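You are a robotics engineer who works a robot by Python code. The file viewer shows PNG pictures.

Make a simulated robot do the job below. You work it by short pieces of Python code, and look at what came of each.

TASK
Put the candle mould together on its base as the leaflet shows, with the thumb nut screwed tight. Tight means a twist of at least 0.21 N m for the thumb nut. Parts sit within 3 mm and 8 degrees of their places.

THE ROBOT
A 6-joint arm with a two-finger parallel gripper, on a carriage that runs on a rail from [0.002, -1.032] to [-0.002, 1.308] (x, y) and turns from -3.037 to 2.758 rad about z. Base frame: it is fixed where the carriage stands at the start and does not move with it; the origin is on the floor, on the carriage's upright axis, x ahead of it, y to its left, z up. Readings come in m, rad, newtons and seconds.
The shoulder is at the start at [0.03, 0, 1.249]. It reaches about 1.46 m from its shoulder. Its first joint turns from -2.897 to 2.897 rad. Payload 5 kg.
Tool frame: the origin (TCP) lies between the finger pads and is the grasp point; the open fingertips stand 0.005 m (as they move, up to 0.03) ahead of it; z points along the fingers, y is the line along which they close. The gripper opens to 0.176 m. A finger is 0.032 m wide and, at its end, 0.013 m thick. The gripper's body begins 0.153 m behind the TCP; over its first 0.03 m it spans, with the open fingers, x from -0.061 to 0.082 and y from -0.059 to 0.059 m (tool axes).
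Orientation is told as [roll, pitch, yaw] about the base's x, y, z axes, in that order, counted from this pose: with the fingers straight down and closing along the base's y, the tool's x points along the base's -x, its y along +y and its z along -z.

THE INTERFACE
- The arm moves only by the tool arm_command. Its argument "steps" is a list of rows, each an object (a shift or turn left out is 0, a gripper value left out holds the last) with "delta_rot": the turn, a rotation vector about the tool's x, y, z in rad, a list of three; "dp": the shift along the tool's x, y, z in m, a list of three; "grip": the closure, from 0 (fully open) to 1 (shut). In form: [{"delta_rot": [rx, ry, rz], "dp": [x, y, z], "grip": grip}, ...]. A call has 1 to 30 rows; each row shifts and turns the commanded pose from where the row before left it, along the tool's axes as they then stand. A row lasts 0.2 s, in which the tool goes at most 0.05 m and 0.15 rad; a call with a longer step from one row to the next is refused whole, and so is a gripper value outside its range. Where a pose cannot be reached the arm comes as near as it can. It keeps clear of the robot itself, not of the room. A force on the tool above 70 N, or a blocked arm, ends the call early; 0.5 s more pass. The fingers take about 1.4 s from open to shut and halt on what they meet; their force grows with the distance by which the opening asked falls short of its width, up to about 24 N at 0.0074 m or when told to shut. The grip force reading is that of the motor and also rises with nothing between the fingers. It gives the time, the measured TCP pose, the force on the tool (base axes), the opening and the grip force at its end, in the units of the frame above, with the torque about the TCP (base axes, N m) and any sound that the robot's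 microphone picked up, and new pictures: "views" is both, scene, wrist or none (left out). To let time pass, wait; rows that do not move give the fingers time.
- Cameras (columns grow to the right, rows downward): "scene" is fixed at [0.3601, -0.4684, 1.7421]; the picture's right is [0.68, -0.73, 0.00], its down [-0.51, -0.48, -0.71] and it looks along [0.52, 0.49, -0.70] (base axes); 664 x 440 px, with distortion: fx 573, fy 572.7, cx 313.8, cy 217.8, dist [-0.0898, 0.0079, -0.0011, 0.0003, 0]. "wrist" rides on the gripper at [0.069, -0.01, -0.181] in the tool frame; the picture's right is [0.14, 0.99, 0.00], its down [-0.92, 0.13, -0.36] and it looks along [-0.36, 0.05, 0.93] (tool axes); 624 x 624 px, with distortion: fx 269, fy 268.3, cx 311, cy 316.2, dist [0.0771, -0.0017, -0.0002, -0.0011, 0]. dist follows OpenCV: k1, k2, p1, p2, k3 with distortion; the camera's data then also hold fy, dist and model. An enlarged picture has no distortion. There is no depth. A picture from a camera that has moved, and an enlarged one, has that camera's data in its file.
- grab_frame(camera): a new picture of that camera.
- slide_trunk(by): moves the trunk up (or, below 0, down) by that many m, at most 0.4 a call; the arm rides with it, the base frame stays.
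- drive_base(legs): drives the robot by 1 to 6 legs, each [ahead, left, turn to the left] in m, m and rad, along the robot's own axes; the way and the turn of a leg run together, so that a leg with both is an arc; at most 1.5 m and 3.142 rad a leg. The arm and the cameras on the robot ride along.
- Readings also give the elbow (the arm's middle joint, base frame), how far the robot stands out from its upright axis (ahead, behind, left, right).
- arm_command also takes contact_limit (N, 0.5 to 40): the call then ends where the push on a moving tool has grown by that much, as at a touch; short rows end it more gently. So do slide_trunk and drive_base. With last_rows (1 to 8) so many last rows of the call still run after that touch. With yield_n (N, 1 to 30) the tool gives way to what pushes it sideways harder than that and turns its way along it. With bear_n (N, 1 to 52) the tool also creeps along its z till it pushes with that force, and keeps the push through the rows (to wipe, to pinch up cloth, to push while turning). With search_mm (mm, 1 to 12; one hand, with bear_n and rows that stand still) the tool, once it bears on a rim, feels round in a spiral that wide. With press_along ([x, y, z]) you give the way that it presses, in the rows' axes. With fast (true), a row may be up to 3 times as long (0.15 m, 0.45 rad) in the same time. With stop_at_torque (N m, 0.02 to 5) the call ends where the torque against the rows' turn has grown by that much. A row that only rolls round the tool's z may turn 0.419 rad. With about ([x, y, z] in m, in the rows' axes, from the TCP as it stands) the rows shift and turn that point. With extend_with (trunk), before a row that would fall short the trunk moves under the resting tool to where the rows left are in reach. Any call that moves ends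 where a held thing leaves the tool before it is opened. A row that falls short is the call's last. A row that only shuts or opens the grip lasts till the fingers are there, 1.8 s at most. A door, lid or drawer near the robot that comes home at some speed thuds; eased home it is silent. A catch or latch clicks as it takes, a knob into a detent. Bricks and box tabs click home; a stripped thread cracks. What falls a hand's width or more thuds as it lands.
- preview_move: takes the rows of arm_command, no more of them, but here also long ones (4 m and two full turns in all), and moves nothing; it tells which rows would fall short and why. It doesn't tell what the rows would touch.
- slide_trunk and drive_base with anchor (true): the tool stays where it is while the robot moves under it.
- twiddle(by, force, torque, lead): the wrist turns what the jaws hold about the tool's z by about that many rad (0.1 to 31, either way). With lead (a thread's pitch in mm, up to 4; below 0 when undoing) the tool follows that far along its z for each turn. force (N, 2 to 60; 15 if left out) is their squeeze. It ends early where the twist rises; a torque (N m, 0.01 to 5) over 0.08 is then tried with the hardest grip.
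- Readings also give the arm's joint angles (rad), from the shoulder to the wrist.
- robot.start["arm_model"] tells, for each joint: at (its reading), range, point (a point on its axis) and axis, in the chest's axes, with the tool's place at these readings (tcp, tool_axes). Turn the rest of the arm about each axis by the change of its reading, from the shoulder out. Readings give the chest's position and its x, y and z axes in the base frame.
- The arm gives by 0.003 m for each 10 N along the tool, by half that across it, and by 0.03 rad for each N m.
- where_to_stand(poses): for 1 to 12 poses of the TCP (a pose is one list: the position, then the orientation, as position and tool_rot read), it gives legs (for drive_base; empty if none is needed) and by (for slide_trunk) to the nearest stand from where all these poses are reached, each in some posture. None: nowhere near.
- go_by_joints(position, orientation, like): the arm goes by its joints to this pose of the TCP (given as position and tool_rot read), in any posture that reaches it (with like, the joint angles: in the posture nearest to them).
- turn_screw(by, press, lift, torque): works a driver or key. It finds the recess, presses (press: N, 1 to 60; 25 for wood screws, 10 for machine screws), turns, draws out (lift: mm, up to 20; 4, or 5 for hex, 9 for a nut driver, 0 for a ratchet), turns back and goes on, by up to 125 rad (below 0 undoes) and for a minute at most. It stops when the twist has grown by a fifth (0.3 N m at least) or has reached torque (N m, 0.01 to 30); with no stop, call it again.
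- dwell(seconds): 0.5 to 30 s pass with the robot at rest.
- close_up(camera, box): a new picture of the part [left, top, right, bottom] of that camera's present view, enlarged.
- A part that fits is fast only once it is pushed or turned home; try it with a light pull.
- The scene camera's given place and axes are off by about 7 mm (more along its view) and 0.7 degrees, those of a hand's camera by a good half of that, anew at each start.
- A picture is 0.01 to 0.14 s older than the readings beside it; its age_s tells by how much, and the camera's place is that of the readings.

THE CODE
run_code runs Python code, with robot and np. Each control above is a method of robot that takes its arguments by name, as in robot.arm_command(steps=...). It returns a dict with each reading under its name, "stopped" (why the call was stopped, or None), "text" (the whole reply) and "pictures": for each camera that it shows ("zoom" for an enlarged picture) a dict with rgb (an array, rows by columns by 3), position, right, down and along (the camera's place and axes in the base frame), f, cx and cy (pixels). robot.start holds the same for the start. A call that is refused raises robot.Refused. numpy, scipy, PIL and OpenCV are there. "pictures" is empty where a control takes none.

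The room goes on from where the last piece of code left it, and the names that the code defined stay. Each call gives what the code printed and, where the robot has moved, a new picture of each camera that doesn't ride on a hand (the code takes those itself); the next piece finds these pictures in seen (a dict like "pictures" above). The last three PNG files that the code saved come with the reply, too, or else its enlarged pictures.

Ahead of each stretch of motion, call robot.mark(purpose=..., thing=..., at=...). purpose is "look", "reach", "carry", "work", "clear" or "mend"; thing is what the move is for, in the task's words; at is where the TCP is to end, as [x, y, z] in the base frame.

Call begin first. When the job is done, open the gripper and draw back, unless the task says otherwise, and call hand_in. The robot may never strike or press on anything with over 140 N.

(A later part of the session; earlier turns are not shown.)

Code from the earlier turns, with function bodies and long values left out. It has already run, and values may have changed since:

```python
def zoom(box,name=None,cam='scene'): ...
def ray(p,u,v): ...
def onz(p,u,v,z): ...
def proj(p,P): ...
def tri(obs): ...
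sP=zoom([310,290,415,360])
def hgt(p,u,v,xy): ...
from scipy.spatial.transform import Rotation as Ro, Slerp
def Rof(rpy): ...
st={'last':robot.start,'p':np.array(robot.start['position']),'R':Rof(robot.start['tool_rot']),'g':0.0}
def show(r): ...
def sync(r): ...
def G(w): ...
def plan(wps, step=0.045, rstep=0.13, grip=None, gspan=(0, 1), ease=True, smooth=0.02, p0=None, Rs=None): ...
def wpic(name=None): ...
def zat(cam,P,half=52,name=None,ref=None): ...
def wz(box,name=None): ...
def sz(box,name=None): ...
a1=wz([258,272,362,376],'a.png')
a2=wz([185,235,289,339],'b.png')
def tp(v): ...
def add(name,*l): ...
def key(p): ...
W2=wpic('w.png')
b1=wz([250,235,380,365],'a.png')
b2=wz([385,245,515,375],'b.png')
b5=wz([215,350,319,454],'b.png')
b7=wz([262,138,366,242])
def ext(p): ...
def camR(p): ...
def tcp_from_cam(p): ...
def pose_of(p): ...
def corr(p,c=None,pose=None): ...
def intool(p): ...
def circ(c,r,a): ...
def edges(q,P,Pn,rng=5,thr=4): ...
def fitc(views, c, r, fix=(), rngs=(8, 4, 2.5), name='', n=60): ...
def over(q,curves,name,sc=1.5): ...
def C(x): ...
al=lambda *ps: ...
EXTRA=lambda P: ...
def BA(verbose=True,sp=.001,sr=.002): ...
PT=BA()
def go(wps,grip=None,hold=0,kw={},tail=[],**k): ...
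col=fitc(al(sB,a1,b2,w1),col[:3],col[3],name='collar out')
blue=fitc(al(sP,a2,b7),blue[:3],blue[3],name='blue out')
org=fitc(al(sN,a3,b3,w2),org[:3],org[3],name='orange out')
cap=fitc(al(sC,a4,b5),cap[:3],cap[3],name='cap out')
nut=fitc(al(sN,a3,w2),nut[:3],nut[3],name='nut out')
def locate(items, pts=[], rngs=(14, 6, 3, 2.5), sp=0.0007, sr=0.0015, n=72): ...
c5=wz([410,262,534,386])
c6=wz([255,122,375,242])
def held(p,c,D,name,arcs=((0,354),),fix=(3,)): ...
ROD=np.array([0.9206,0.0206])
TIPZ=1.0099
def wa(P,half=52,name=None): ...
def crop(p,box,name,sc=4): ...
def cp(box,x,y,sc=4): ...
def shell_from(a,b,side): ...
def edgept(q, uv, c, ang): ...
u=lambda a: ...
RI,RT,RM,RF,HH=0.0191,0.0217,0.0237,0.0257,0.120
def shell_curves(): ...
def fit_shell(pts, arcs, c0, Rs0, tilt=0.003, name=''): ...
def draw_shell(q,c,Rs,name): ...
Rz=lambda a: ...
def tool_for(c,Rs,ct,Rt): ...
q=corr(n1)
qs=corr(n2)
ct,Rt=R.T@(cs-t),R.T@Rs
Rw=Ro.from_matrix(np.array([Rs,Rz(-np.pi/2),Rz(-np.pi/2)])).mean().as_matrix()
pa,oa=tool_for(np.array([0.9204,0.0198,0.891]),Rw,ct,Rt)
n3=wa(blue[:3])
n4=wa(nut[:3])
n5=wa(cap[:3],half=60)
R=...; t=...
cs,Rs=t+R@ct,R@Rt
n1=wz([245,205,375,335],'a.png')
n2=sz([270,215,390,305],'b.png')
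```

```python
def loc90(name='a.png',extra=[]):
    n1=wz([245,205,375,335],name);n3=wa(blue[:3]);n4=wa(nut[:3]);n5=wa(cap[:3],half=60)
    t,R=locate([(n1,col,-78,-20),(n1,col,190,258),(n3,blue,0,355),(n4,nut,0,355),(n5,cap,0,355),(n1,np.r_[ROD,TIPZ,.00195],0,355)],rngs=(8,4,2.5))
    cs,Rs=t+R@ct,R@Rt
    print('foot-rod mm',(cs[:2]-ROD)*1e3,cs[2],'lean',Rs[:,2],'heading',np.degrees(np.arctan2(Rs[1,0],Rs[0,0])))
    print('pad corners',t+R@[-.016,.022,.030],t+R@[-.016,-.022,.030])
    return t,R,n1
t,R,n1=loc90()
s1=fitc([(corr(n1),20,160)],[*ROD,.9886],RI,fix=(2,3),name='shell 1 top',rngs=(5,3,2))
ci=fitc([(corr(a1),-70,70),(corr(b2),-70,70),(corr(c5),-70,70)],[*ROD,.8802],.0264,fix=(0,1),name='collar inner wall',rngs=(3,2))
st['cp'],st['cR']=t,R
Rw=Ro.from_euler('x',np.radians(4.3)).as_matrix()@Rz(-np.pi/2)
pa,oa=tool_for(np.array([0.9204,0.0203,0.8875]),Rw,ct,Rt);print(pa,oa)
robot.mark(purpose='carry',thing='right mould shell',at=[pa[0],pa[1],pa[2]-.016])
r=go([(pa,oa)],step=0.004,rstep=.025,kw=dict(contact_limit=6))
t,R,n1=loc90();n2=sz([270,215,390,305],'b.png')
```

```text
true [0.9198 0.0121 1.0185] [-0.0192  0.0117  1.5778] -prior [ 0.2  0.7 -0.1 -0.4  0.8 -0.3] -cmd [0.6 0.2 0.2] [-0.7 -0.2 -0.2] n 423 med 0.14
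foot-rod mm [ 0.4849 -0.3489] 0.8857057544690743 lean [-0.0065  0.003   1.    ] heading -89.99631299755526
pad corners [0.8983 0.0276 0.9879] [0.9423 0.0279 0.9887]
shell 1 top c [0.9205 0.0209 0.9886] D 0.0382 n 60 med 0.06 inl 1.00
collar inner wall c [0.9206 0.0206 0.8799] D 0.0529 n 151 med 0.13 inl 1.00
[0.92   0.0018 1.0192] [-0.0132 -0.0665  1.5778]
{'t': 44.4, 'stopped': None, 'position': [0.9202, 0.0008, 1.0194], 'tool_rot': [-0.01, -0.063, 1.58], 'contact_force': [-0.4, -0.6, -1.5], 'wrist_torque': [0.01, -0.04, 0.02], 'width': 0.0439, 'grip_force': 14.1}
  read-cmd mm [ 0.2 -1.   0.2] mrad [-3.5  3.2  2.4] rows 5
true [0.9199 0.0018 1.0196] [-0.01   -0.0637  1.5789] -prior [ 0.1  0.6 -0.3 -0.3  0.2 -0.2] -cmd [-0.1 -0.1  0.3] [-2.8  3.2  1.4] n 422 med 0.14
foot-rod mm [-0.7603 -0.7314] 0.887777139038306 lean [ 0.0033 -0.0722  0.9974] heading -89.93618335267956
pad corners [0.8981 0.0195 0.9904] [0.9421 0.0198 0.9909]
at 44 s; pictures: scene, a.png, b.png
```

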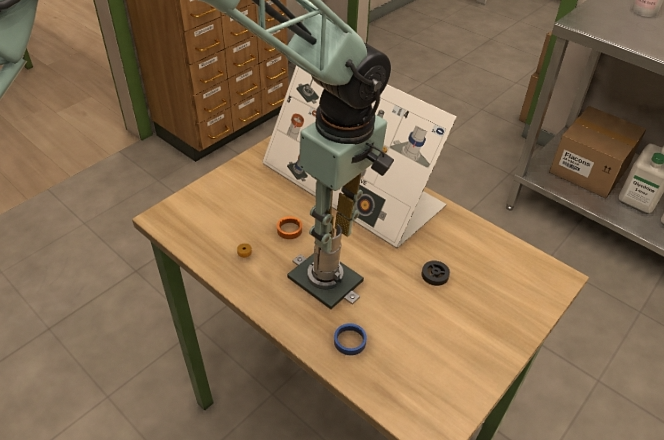

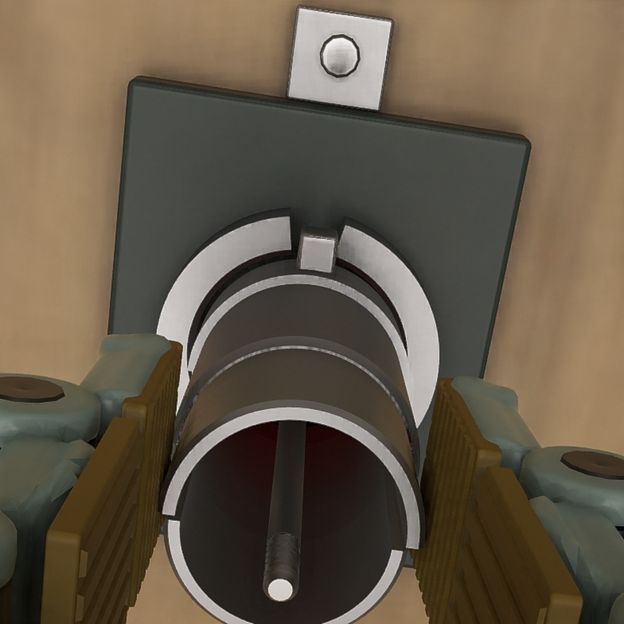

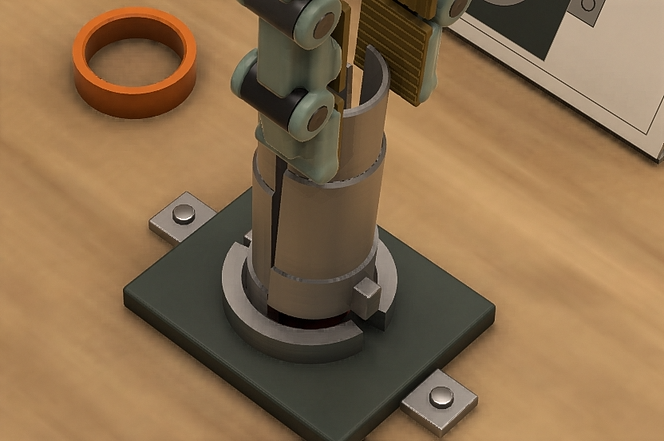

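```python
st['cp'],st['cR']=t,R
r=go([(t+[.0006,.0003,-.003],None),(t+[.0006,.0006,-.012],None),(t+[.0006,.0007,-.017],None)],step=0.003,kw=dict(contact_limit=6))
t,R,n1=loc90();n2=sz([270,215,390,305],'b.png')
```

```text
{'t': 46.1, 'stopped': None, 'position': [0.9201, 0.0023, 1.003], 'tool_rot': [-0.01, -0.063, 1.58], 'contact_force': [0.2, -0.5, -1.0], 'wrist_torque': [0.03, 0.02, -0.01], 'width': 0.0439, 'grip_force': 13.5}
  read-cmd mm [-0.4 -0.2  0.4] mrad [-0.7 -0.   1.1] rows 7
true [0.9206 0.002  1.0035] [-0.0103 -0.0642  1.5791] -prior [-0.2 -0.1  0.8  0.7  0.1 -0.7] -cmd [ 0.1 -0.5  1. ] [ 0.5 -0.4  0.1] n 342 med 0.17
foot-rod mm [-0.0583 -0.4352] 0.8717559803905968 lean [ 0.003  -0.0727  0.9973] heading -89.9270679129294
pad corners [0.8987 0.0197 0.9744] [0.9427 0.0201 0.9748]
at 46 s; pictures: scene, a.png, b.png
```

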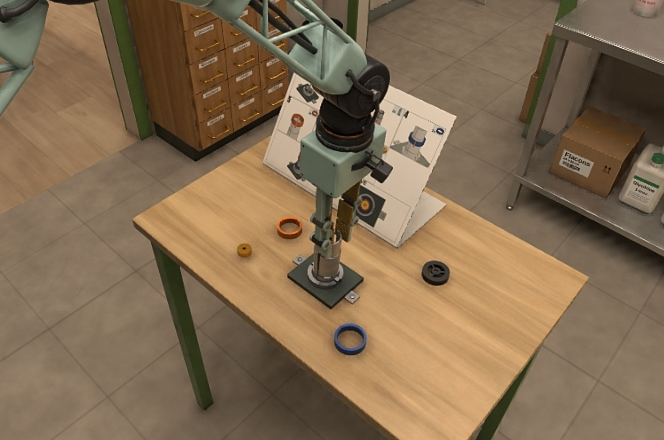

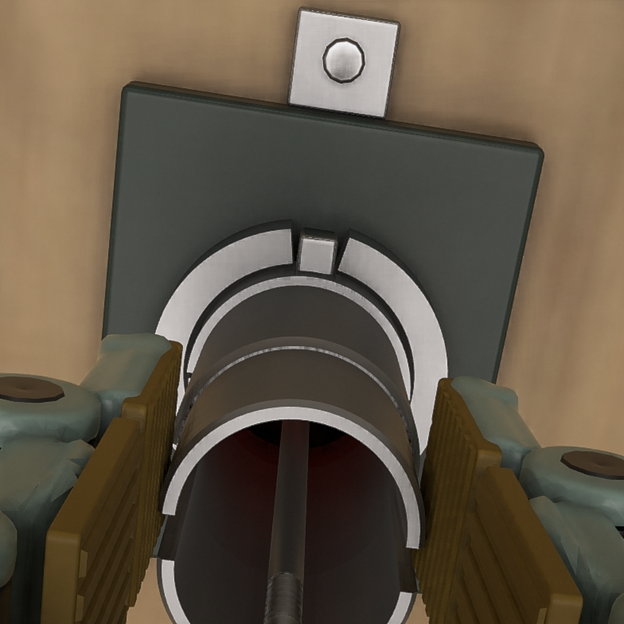

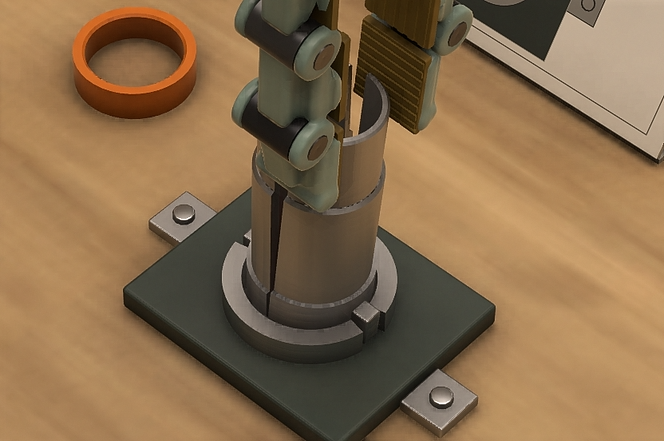

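```python
st['cp'],st['cR']=t-[0,0,.0005],R
robot.mark(purpose='clear',thing='right mould shell',at=[t[0],t[1],1.06])
r=go([],tail=[{'grip':G(0.074)}])
print([l for l in r['text'].split('\n') if 'sound' in l or 'heard' in l])
o1_=wz([245,230,375,360],'a.png');o2_=sz([270,215,390,305],'b.png')
```

```text
{'t': 46.8, 'stopped': None, 'position': [0.9213, -0.0001, 1.0027], 'tool_rot': [-0.01, -0.063, 1.58], 'contact_force': [-0.2, 0.5, 0.5], 'wrist_torque': [0.01, -0.03, 0.0], 'width': 0.0747, 'grip_force': 0.0}
  read-cmd mm [ 0.7 -2.1 -0.3] mrad [-1.2  0.3  1. ] rows 1
[]
at 47 s; pictures: scene, a.png, b.png
```

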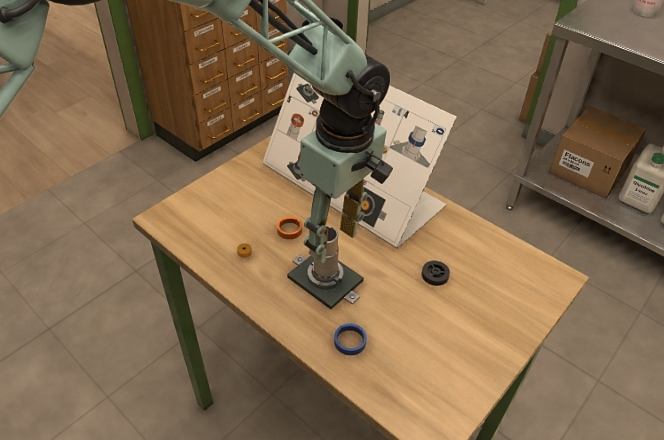

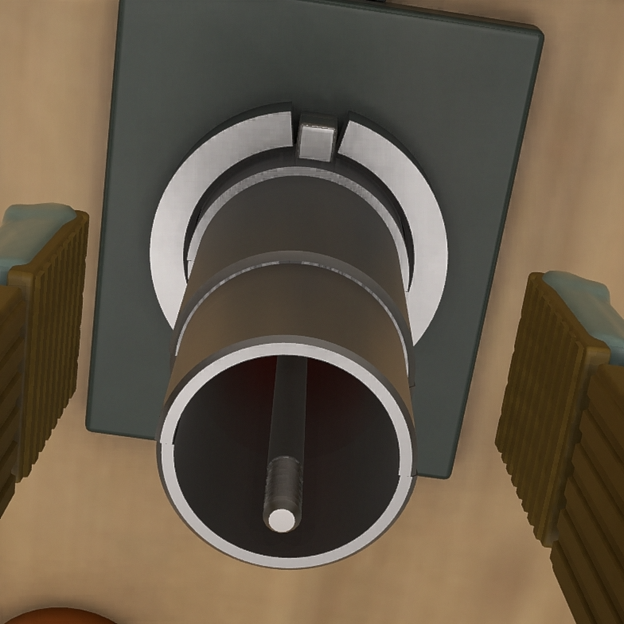

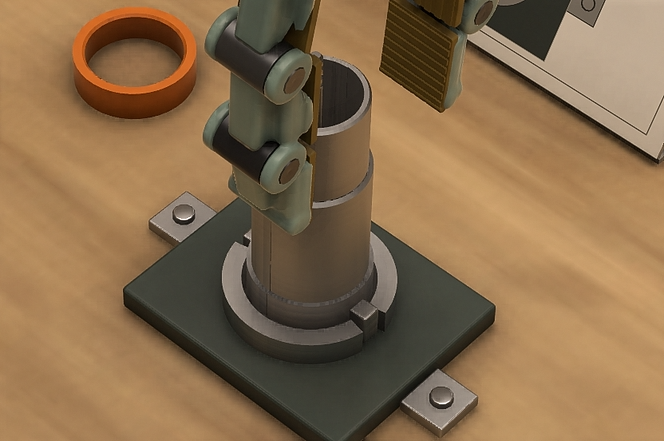

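```python
q=intool(b1)
def on_x(q,uv,x):
    o,d=ray(q,*uv);return o+d*(x-o[0])/d[0]
print([on_x(q,uv,.016) for uv in[(452,242),(500,313),(505,333),(588,459)]])
q=intool(W2);print([on_x(q,uv,.016) for uv in[(392,352),(470,462)]])
bi=fitc(al(sP,a2,b7,c6),blue[:3],.0255,fix=(0,1,2),name='blue chamfer top',rngs=(4,2.5))
bi2=fitc(al(b7,c6),[blue[0],blue[1],blue[2]-.0015],.0241,fix=(0,1),name='blue bore top',rngs=(4,2.5))
robot.mark(purpose='reach',thing='blue ring',at=[blue[0],blue[1],0.891])
r=go([([0.920,-0.045,1.005],[0,-.03,np.pi/2]),([0.86,-0.105,0.975],np.pi/2),([blue[0],blue[1],0.94],np.pi/2),([blue[0],blue[1],0.925],np.pi/2)],step=0.03,grip=G(0.078))
p1_=wz([240,220,380,360],'a.png');p2_=sz([300,300,405,370],'b.png')
```

```text
[array([0.016 , 0.028 , 0.0286]), array([ 0.016 ,  0.0299, -0.0102]), array([ 0.016 ,  0.029 , -0.0195]), array([ 0.016 ,  0.0311, -0.0604])]
[array([ 0.016 ,  0.0346, -0.0817]), array([ 0.016 ,  0.0371, -0.135 ])]
blue chamfer top c [ 0.841  -0.114   0.8737] D 0.0511 n 235 med 0.28 inl 0.89
blue bore top c [ 0.841  -0.114   0.8722] D 0.0488 n 120 med 0.18 inl 1.00
{'t': 49.4, 'stopped': None, 'position': [0.8409, -0.1142, 0.9238], 'tool_rot': [0.003, 0.005, 1.566], 'contact_force': [-0.5, 0.3, 0.3], 'wrist_torque': [0.0, 0.0, -0.01], 'width': 0.078, 'grip_force': 0.1}
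  read-cmd mm [-0.1 -0.2 -1.2] mrad [-5.   3.  -4.8] rows 8
at 49 s; pictures: scene, a.png, b.png
```

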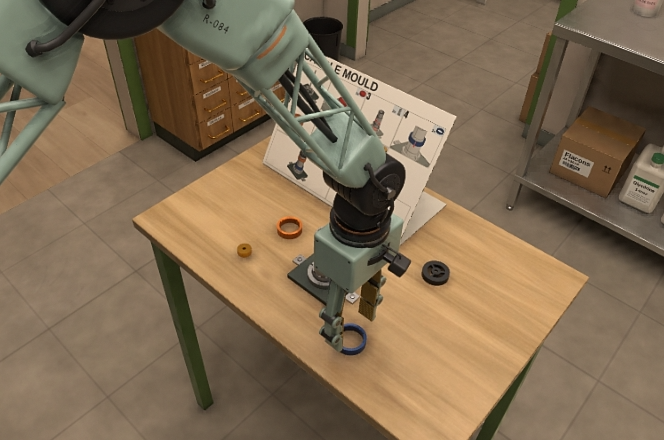

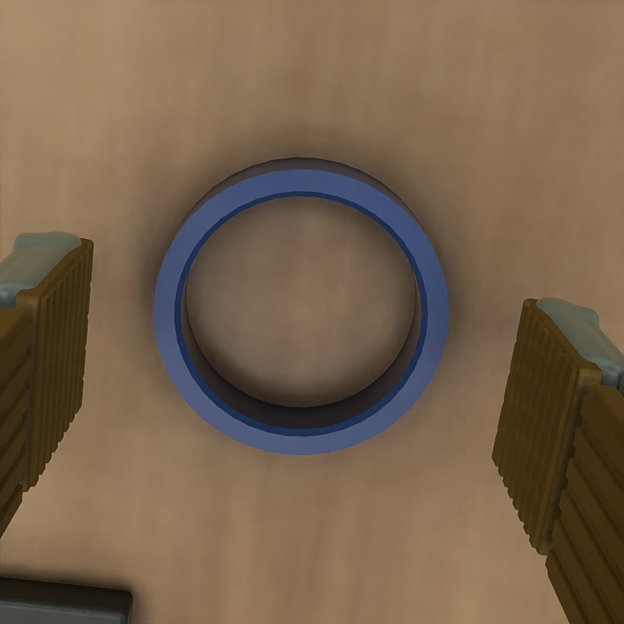

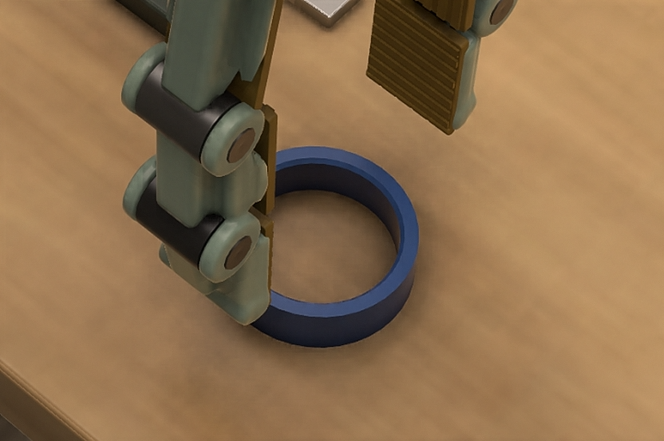

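```python
t,R=locate([(p1_,blue,0,355),(p1_,bi,0,355)],rngs=(10,4,2.5))
print(fitc([(corr(p2_),-140,70)],blue[:3],blue[3],fix=(2,3),name='blue now'))
st['cp']=t
r=go([([blue[0],blue[1],0.891],np.pi/2)],step=0.018,grip=G(0.072))
p3_=wz([240,235,380,375],'a.png');hb=held(p3_,[0,0,.0173],.0596,'blue in tool')
if np.hypot(*hb[:2])<.003:
    r=go([],tail=[{'grip':G(0.0535)}])
    p4_=wz([240,235,380,375],'a.png');hb=held(p4_,hb[:3],.0596,'blue in tool',arcs=((-70,70),(110,250)))
```

```text
true [ 0.8412 -0.1131  0.9244] [0.0025 0.0027 1.5663] -prior [ 0.2  0.2  0.1  0.1 -0.   0. ] -cmd [ 0.2  0.9 -0.6] [-2.7  2.5 -4.5] n 144 med 0.11
blue now c [ 0.841  -0.1136  0.8737] D 0.0596 n 60 med 0.10 inl 0.97
[ 0.841  -0.1136  0.8737  0.0298]
{'t': 50.3, 'stopped': None, 'position': [0.8404, -0.1159, 0.8922], 'tool_rot': [0.005, 0.003, 1.566], 'contact_force': [-0.2, 0.3, 0.1], 'wrist_torque': [-0.02, 0.03, 0.0], 'width': 0.0722, 'grip_force': 0.0}
  read-cmd mm [-0.6 -1.9  1.2] mrad [-3.   5.  -4.8] rows 3
blue in tool c [-0.0009 -0.0004  0.0183] D 0.0596 n 60 med 0.14 inl 1.00
{'t': 51.4, 'stopped': None, 'position': [0.8405, -0.1159, 0.8922], 'tool_rot': [0.005, 0.005, 1.566], 'contact_force': [-0.5, 0.0, -0.3], 'wrist_torque': [0.02, 0.02, -0.01], 'width': 0.0592, 'grip_force': 14.2}
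  read-cmd mm [-0.5 -1.9  1.2] mrad [-5.   5.  -4.8] rows 1
blue in tool c [-0.0009 -0.      0.0182] D 0.0596 n 119 med 0.14 inl 0.98
at 51 s; pictures: scene, a.png
```

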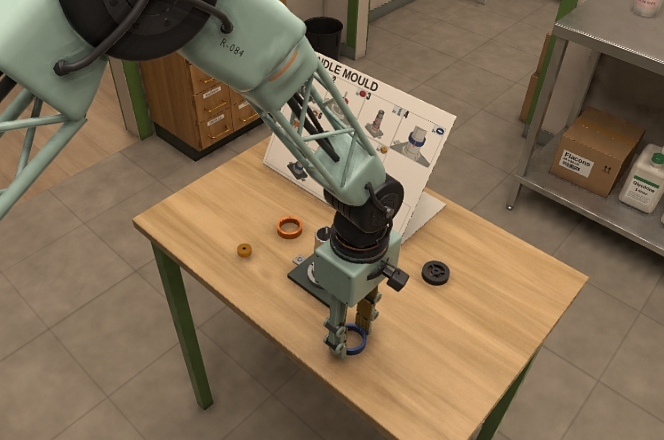

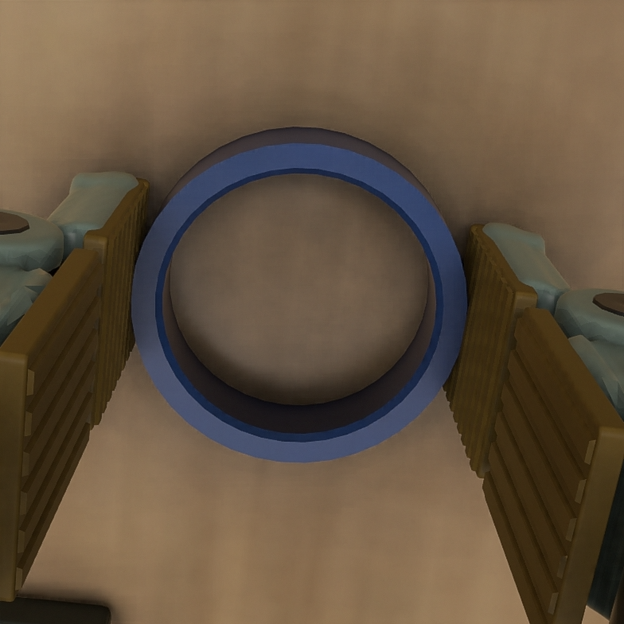

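```python
tg=np.array([0.9205,0.0197])
robot.mark(purpose='carry',thing='blue ring',at=[*tg,0.926])
r=go([([0.848,-0.10,0.97],np.pi/2),([0.885,-0.045,1.056],np.pi/2),([*tg,1.058],np.pi/2),([*tg,1.03],np.pi/2)],step=0.035)
def locT(name='a.png',others=(nut,cap),arcs=((-78,-25),(195,258))):
    n1=wz([240,215,380,355],name)
    it=[(n1,col,a,b) for a,b in arcs]+[(n1,np.r_[ROD,TIPZ,.00195],0,355)]+[(wa(o[:3],half=60),o,0,355) for o in others]
    t,R=locate(it,rngs=(8,4,2.5));return t,R,n1
t,R,n1=locT();n2=sz([270,195,390,285],'b.png')
hb=held(n1,hb[:3],.0596,'blue in tool',arcs=((-70,70),(110,250)))
print('ring bottom',t+R@(hb[:3]+[0,0,.016]))
tube=fitc([(corr(n1),20,160)],[*ROD,.9888],RI,fix=(2,3),name='tube top',rngs=(5,3,2))
```

```text
{'t': 54.0, 'stopped': None, 'position': [0.919, 0.0183, 1.0288], 'tool_rot': [0.003, 0.003, 1.566], 'contact_force': [0.5, 0.1, 0.0], 'wrist_torque': [0.0, -0.02, -0.01], 'width': 0.0592, 'grip_force': 13.7}
  read-cmd mm [-1.5 -1.4 -1.2] mrad [-3.   3.  -4.8] rows 10
true [0.9196 0.0193 1.0298] [0.0036 0.0018 1.5645] -prior [ 0.7  0.8  0.9  0.2  0.9 -1.1] -cmd [-0.9 -0.4 -0.2] [-1.8  3.6 -6.3] n 353 med 0.13
blue in tool c [-0.001  -0.0001  0.0183] D 0.0596 n 119 med 0.15 inl 0.94
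ring bottom [0.9195 0.0202 0.9955]
tube top c [0.9202 0.0204 0.9888] D 0.0382 n 60 med 0.07 inl 1.00
at 54 s; pictures: scene, a.png, b.png
```

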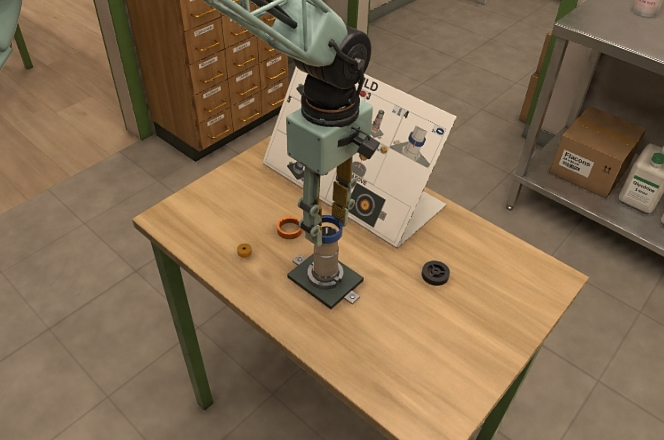

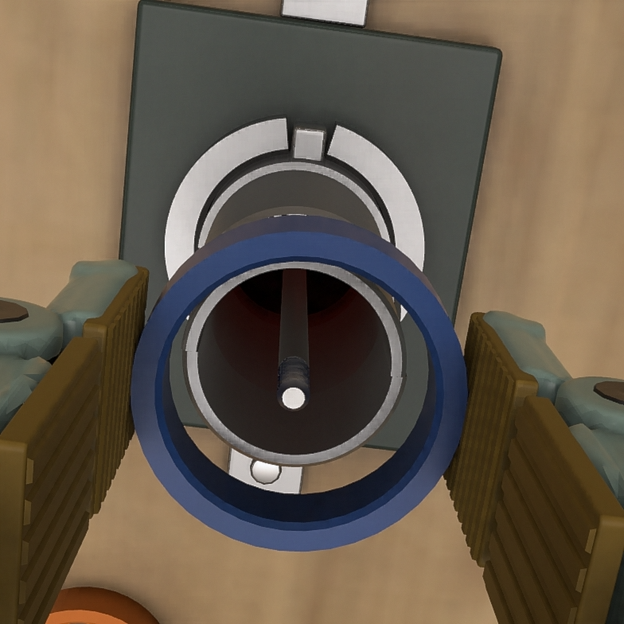

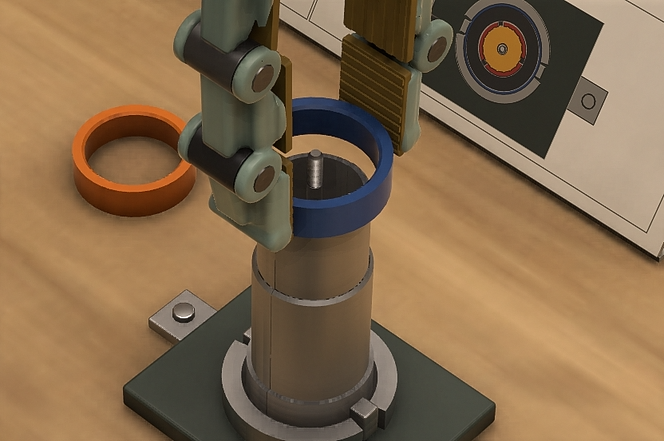

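```python
st['cp'],st['cR']=t,Ro.from_matrix(np.array([R,st['cR']])).mean().as_matrix()
r=go([(t+[.0008,.0003,-.012],None),([t[0]+.0008,t[1]+.0003,0.9235],None)],step=0.008,kw=dict(contact_limit=8))
n1=wz([240,235,380,375],'a.png');n2=sz([270,215,390,305],'b.png')
```

```text
{'t': 59.0, 'stopped': "stopped in row 15: the force on the tool changed by as much as was asked; the commanded pose now lies on the row's line, as far along as the tool got", 'position': [0.9205, 0.0188, 0.9276], 'tool_rot': [0.003, 0.005, 1.566], 'contact_force': [0.1, -1.2, 0.6], 'wrist_torque': [0.05, 0.02, 0.0], 'width': 0.0592, 'grip_force': 13.7}
  read-cmd mm [ 0.1 -0.8  4.1] mrad [-4.1  1.2 -1.7] rows 15
t: 59.0
position: [0.9205, 0.0188, 0.9276]
tool_rot: [0.003, 0.005, 1.566]
contact_force: [0.1, -1.2, 0.6]
wrist_torque: [0.05, 0.02, 0.0]
width: 0.0592
grip_force: 13.7
joint angles: [-0.021, 0.948, 0.0, 1.492, -0.003, 0.705, -1.541]
elbow: [0.5859, 0.0099, 1.5923]
joints allow a turn about the tool's z of: [4.538, -1.396]
trunk travel left (down, up): [-0.216, 0.134]
robot x, y, heading: [0.0035, 0.0011, 0.001]
stands out: [0.98, 0.247, 1.538, 1.262]
chest position: [0.0004, -0.0009, 1.2487]
chest axes: [[1.0, 0.0, 0.0], [0.0, 1.0, 0.0], [0.0, 0.0, 1.0]]
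stopped in row 15: the force on the t
at 59 s; pictures: scene, a.png, b.png
```

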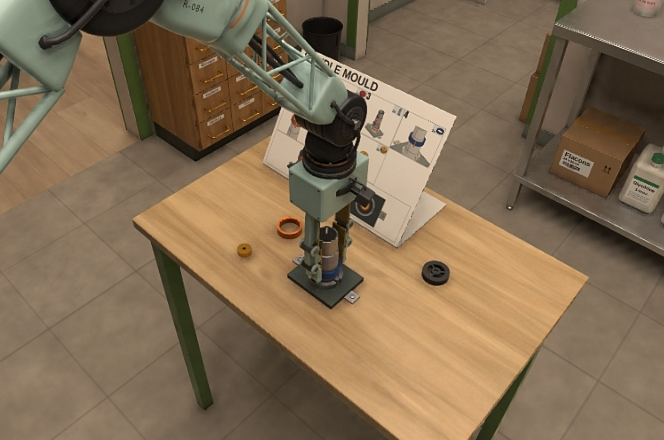

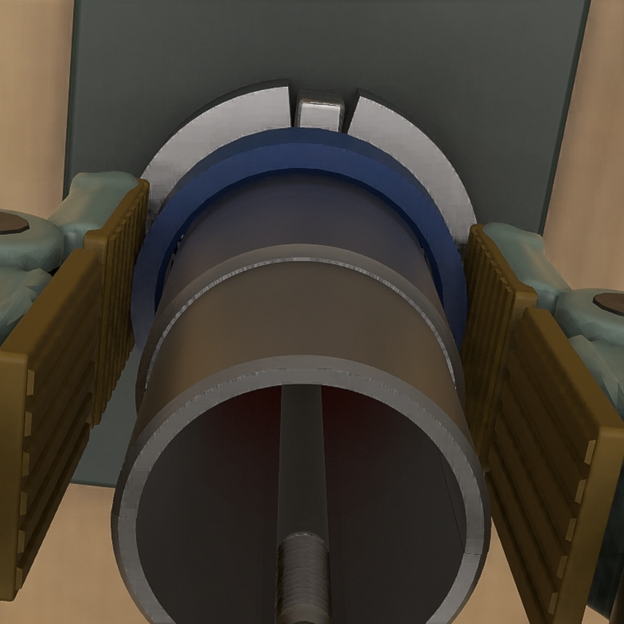

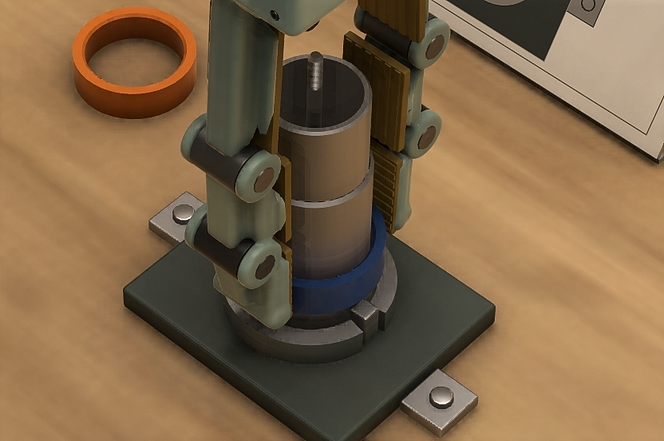

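```python
robot.mark(purpose='clear',thing='blue ring',at=[0.9205,0.075,0.93])
r=go([],tail=[{'grip':G(0.078)}])
st['cp']=np.array([0.9205,0.0196,0.9275])
robot.mark(purpose='reach',thing='orange ring',at=[org[0],org[1],0.891])
r=go([([0.9205,0.07,0.935],np.pi/2),([0.96,0.155,0.935],np.pi/2),([org[0],org[1],0.922],np.pi/2)],step=0.03,grip=G(0.074),gspan=(.5,1))
p1_=wz([240,220,380,360],'a.png');p2_=sz([270,215,390,305],'b.png')
t,R=locate([(p1_,org,0,355)],rngs=(14,6,3,2.5))
print(fitc([(corr(p2_),130,320)],[*ROD,.908],blue[3],fix=(0,1,3),name='blue top on tube',rngs=(5,3,2)))
```

```text
{'t': 59.8, 'stopped': None, 'position': [0.9205, 0.0188, 0.9276], 'tool_rot': [0.003, 0.005, 1.566], 'contact_force': [-0.2, -0.1, 0.0], 'wrist_torque': [-0.03, -0.01, -0.01], 'width': 0.0777, 'grip_force': 0.1}
  read-cmd mm [0. 0. 0.] mrad [0. 0. 0.] rows 1
{'t': 61.9, 'stopped': None, 'position': [0.972, 0.1722, 0.9237], 'tool_rot': [0.002, -0.001, 1.573], 'contact_force': [-0.4, 0.7, -0.6], 'wrist_torque': [-0.04, 0.0, 0.02], 'width': 0.0733, 'grip_force': 0.1}
  read-cmd mm [ 1.2 -0.1  1.7] mrad [1.  2.  2.2] rows 7
true [0.9725 0.1729 0.9232] [ 0.0028 -0.0023  1.5719] -prior [ 0.3  0.7  0.   0.2 -0.1 -0. ] -cmd [1.7 0.6 1.2] [2.3 2.8 1.2] n 72 med 0.12
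blue top on tube c [0.9206 0.0206 0.9097] D 0.0596 n 57 med 0.70 inl 0.72
[0.9206 0.0206 0.9097 0.0298]
at 62 s; pictures: scene, a.png, b.png
```

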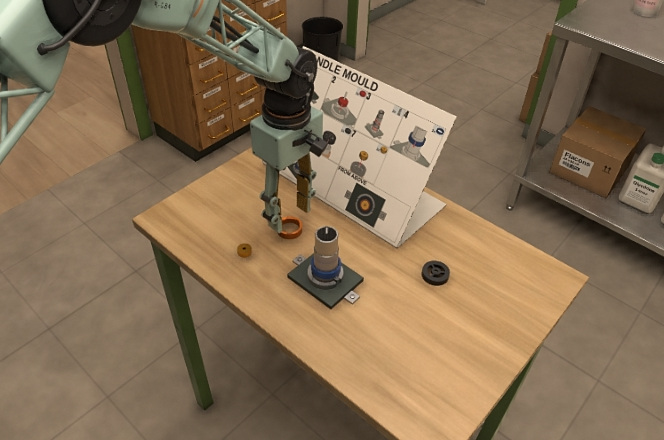

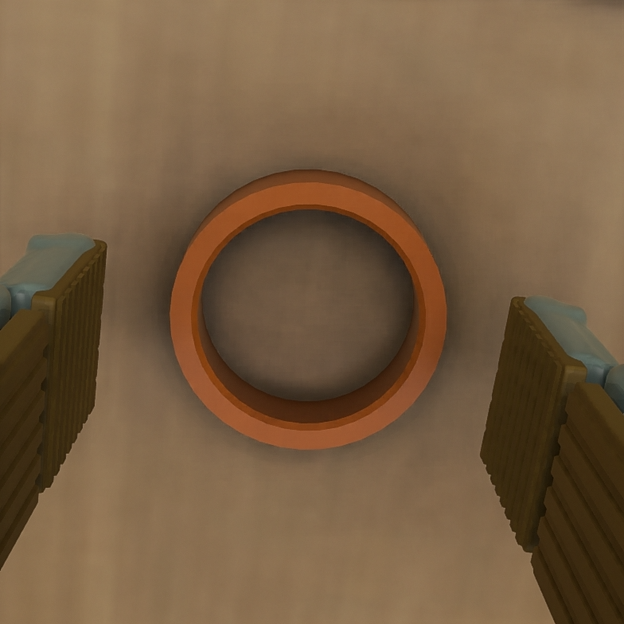

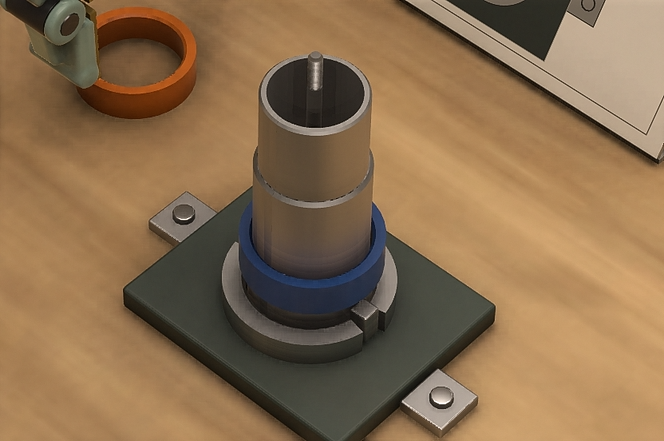

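```python
st['cp']=t
r=go([([org[0],org[1],0.891],np.pi/2)],step=0.018,grip=G(0.068))
p3_=wz([240,235,380,375],'a.png');ho=held(p3_,[0,0,.0173],.0556,'orange in tool')
assert np.hypot(*ho[:2])<.003
r=go([],tail=[{'grip':G(0.0495)}])
p4_=wz([240,235,380,375],'a.png');ho=held(p4_,ho[:3],.0556,'orange in tool',arcs=((-70,70),(110,250)))
assert 0.053<r['width']<0.058
tg=np.array([0.9204,0.0205])-(st['cR']@[ho[0],ho[1],0])[:2]
robot.mark(purpose='carry',thing='orange ring',at=[*tg,0.984])
r=go([([0.966,0.158,0.97],np.pi/2),([0.942,0.085,1.056],np.pi/2),([*tg,1.058],np.pi/2),([*tg,1.03],np.pi/2)],step=0.035)
t,R,n1=locT();n2=sz([270,195,390,285],'b.png')
ho=held(n1,ho[:3],.0556,'orange in tool',arcs=((-70,70),(110,250)))
print('ring bottom',t+R@(ho[:3]+[0,0,.016]))
tube=fitc([(corr(n1),20,160)],[*ROD,.9888],RI,fix=(2,3),name='tube top',rngs=(5,3,2))
```

```text
{'t': 62.9, 'stopped': None, 'position': [0.9702, 0.1714, 0.8913], 'tool_rot': [0.001, -0.004, 1.572], 'contact_force': [-0.2, 0.2, -0.2], 'wrist_torque': [0.0, -0.01, -0.02], 'width': 0.0676, 'grip_force': 0.0}
  read-cmd mm [-0.6 -0.9  0.3] mrad [4.  1.  1.2] rows 3
orange in tool c [ 0.     -0.0005  0.0174] D 0.0556 n 60 med 0.13 inl 0.98
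{'t': 63.8, 'stopped': None, 'position': [0.9702, 0.1714, 0.8912], 'tool_rot': [0.0, -0.004, 1.572], 'contact_force': [-0.9, -0.3, 0.1], 'wrist_torque': [0.03, -0.04, 0.01], 'width': 0.0549, 'grip_force': 14.2}
  read-cmd mm [-0.6 -0.9  0.2] mrad [4.  0.  1.2] rows 1
orange in tool c [-0.     -0.0001  0.0173] D 0.0556 n 118 med 0.13 inl 0.98
{'t': 66.3, 'stopped': None, 'position': [0.9183, 0.0178, 1.0282], 'tool_rot': [0.001, -0.004, 1.572], 'contact_force': [-0.9, 0.5, -0.2], 'wrist_torque': [-0.02, -0.03, 0.04], 'width': 0.0549, 'grip_force': 13.7}
  read-cmd mm [-2.  -2.7 -1.8] mrad [4.  1.  1.2] rows 10
true [0.9193 0.0182 1.0274] [ 0.0034 -0.0051  1.5722] -prior [ 0.4  0.4 -0.6  0.4  2.5 -1.1] -cmd [-1.  -2.2 -2.6] [5.1 3.4 1.4] n 354 med 0.12
orange in tool c [-0.     -0.0001  0.0174] D 0.0556 n 114 med 0.13 inl 0.97
ring bottom [0.9192 0.0184 0.994 ]
tube top c [0.9208 0.0204 0.9888] D 0.0382 n 60 med 0.09 inl 1.00
at 66 s; pictures: scene, a.png, b.png
```

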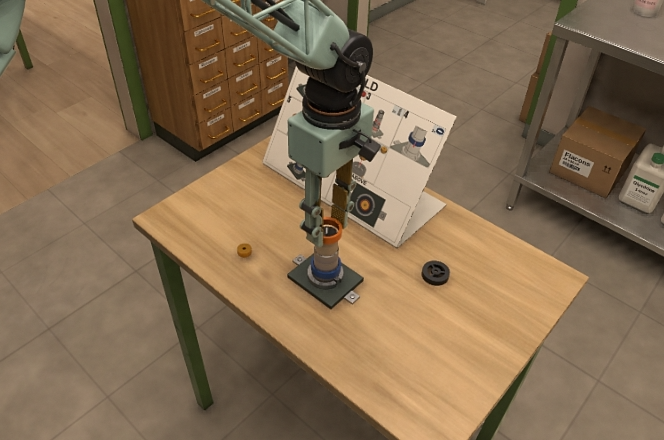

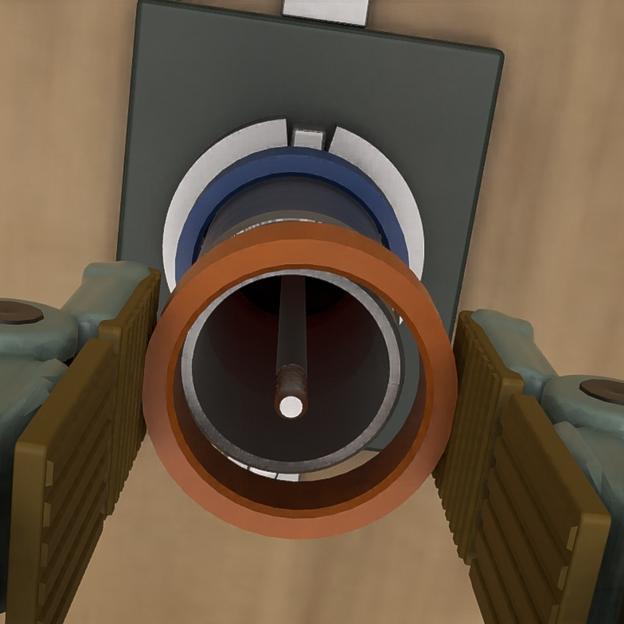

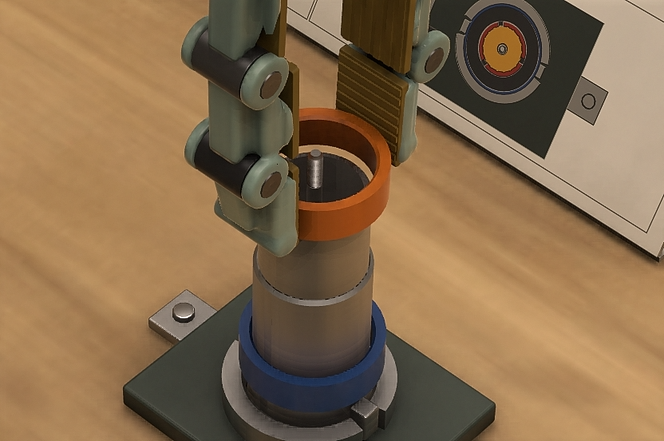

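```python
st['cp'],st['cR']=t,R
d=np.array([.0015,.002,0])
r=go([(t+d+[0,0,-.001],None),(t+d+[0,0,-.008],None),([t[0]+d[0],t[1]+d[1],0.9795],None)],step=0.004,kw=dict(contact_limit=8))
n1=wz([240,235,380,375],'a.png');n2=sz([270,205,390,295],'b.png')
```

```text
{'t': 69.3, 'stopped': None, 'position': [0.9199, 0.0209, 0.9828], 'tool_rot': [0.003, -0.004, 1.572], 'contact_force': [-2.0, 0.4, 6.8], 'wrist_torque': [-0.02, 0.06, 0.01], 'width': 0.0549, 'grip_force': 13.1}
  read-cmd mm [-0.9  0.7  3.3] mrad [-1.1 -0.4 -0.2] rows 14
at 69 s; pictures: scene, a.png, b.png
```

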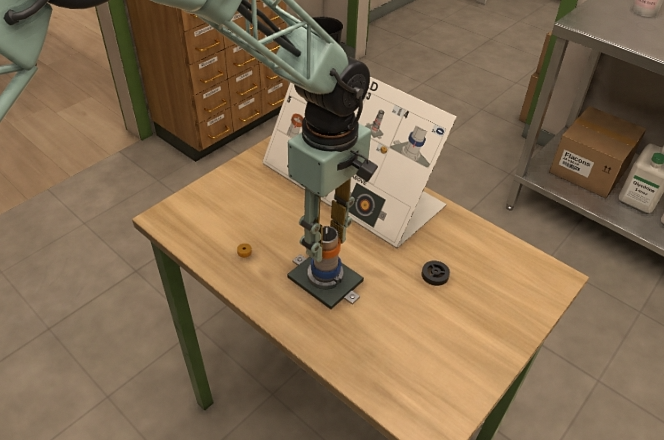

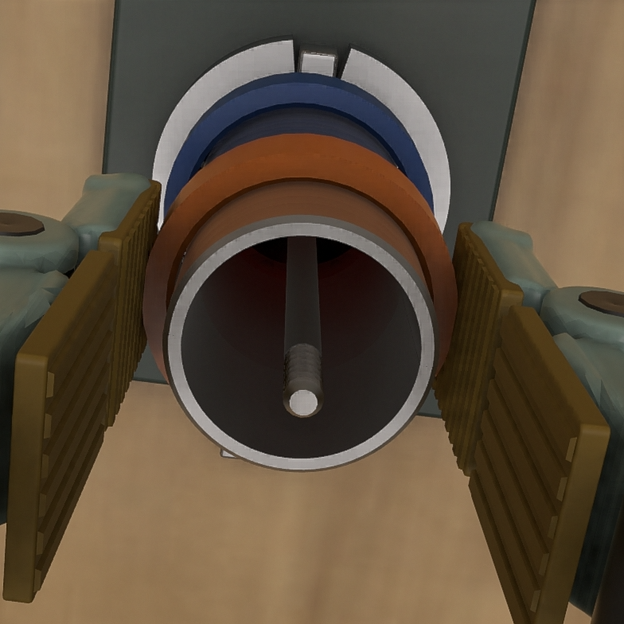

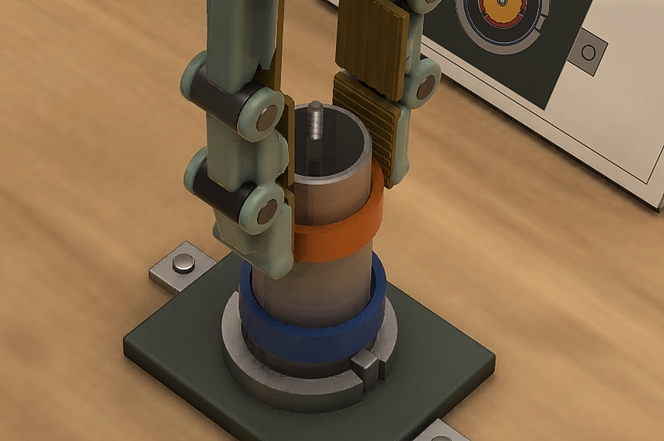

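```python
q=corr(b5);sp=[np.degrees(np.arctan2(*(onz(q,*uv,cap[2])-cap[:3])[1::-1])) for uv in[(311.5,266),(228,368),(382,379)]];print('spokes',sp)
robot.mark(purpose='clear',thing='orange ring',at=[0.9205,-0.04,0.985])
r=go([],tail=[{'grip':G(0.076)}])
st['cp']=np.array([0.9204,0.0205,0.9805])
yC=np.radians(60)
robot.mark(purpose='reach',thing='black cap',at=[cap[0],cap[1],0.891])
r=go([([0.921,-0.035,0.985],np.pi/2),([0.96,-0.09,0.98],1.4),([cap[0]-.012,cap[1],0.945],yC),([cap[0],cap[1],0.922],yC)],step=0.035,grip=G(0.074),gspan=(.5,1))
p1_=wz([240,220,380,360],'a.png');p2_=sz([270,205,390,295],'b.png')
t,R=locate([(p1_,cap,0,355)],rngs=(14,6,3,2.5))
print(fitc([(corr(p2_),130,320)],[*ROD,.966],org[3],fix=(3,),name='orange top on tube',rngs=(5,3,2)))
```

```text
spokes [np.float64(-177.95103018155638), np.float64(-57.59292291603661), np.float64(62.649961210159155)]
{'t': 70.5, 'stopped': None, 'position': [0.9197, 0.0208, 0.9828], 'tool_rot': [0.001, -0.004, 1.572], 'contact_force': [0.4, -0.1, -1.4], 'wrist_torque': [-0.01, 0.0, 0.02], 'width': 0.0767, 'grip_force': 0.1}
  read-cmd mm [-1.1  0.6  3.3] mrad [-1.1 -2.4 -0.2] rows 1
{'t': 73.2, 'stopped': None, 'position': [1.0833, -0.1361, 0.9238], 'tool_rot': [-0.005, -0.002, 1.051], 'contact_force': [0.2, 0.2, -1.0], 'wrist_torque': [0.03, -0.02, -0.03], 'width': 0.0745, 'grip_force': 0.0}
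  read-cmd mm [0.5 0.8 1.8] mrad [-0.8 -5.3  3.8] rows 9
true [ 1.0836 -0.135   0.9234] [-0.0062 -0.0027  1.0511] -prior [ 0.2  0.5 -0.1  0.1 -0.  -0. ] -cmd [0.9 1.9 1.4] [-0.8 -6.7  3.9] n 69 med 0.12
orange top on tube c [0.9186 0.0197 0.9702] D 0.0556 n 58 med 0.13 inl 0.95
[0.9186 0.0197 0.9702 0.0278]
at 73 s; pictures: scene, a.png, b.png
```

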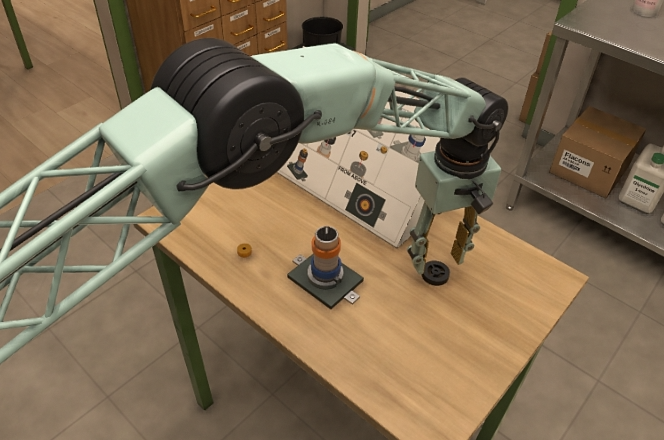

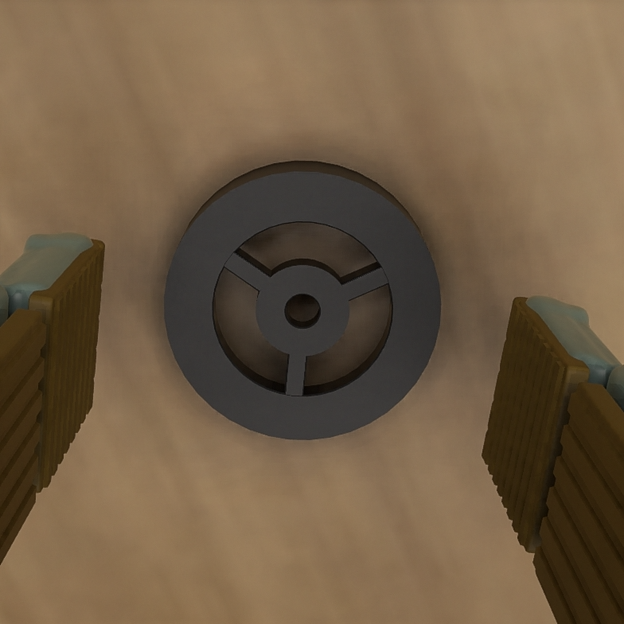

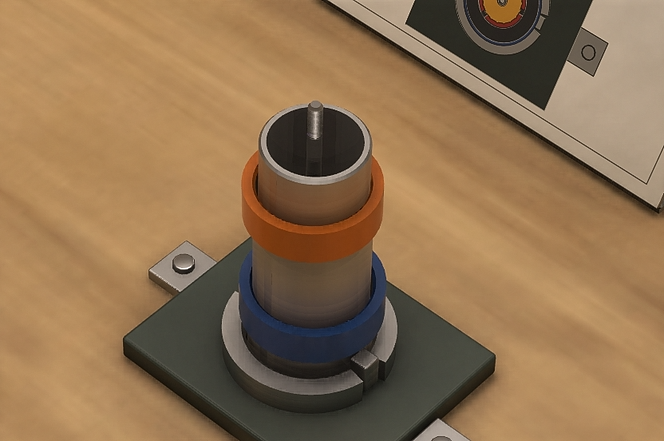

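```python
st['cp']=t
r=go([([cap[0],cap[1],0.8912],yC)],step=0.018,grip=G(0.068))
p3_=wz([240,235,380,375],'a.png');hc=held(p3_,[0,0,.019],.0559,'cap in tool')
assert np.hypot(*hc[:2])<.003
r=go([],tail=[{'grip':G(0.0495)}])
p4_=wz([240,235,380,375],'a.png');hc=held(p4_,hc[:3],.0559,'cap in tool',arcs=((-70,70),(110,250)))
assert 0.053<r['width']<0.058
yP=yC-np.radians(32.4)
tg=ROD-(Rof([0,0,yP])@[hc[0],hc[1],0])[:2]
robot.mark(purpose='carry',thing='black cap',at=[*tg,1.014])
r=go([([1.06,-0.125,0.96],yC),([0.975,-0.04,1.056],yP+.1),([*tg,1.06],yP),([*tg,1.05],yP)],step=0.035)
n1=wz([240,215,380,355],'a.png');n2=sz([270,185,390,275],'b.png');Wn=wpic('w.png')
```

```text
{'t': 74.1, 'stopped': None, 'position': [1.0834, -0.1371, 0.8902], 'tool_rot': [-0.003, -0.002, 1.051], 'contact_force': [0.0, -0.6, 0.1], 'wrist_torque': [0.02, 0.02, 0.01], 'width': 0.0682, 'grip_force': 0.0}
  read-cmd mm [ 0.6 -0.2 -1. ] mrad [ 0.2 -3.6  3.8] rows 3
cap in tool c [0.0005 0.0006 0.0185] D 0.0559 n 57 med 0.11 inl 0.96
{'t': 74.9, 'stopped': None, 'position': [1.0833, -0.1371, 0.8904], 'tool_rot': [-0.003, -0.002, 1.051], 'contact_force': [-0.5, 0.2, -1.1], 'wrist_torque': [0.0, 0.02, 0.02], 'width': 0.056, 'grip_force': 18.8}
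  read-cmd mm [ 0.5 -0.2 -0.8] mrad [ 0.2 -3.6  3.8] rows 1
cap in tool c [ 0.0004 -0.0001  0.0185] D 0.0559 n 117 med 0.12 inl 0.98
{'t': 77.6, 'stopped': None, 'position': [0.9199, 0.0175, 1.0495], 'tool_rot': [-0.003, -0.004, 0.48], 'contact_force': [-0.5, -0.5, -0.2], 'wrist_torque': [-0.04, -0.04, -0.01], 'width': 0.056, 'grip_force': 18.8}
  read-cmd mm [-1.  -3.4 -0.5] mrad [-0.8 -4.9 -1.7] rows 11
at 78 s; pictures: scene, a.png, b.png, w.png
```

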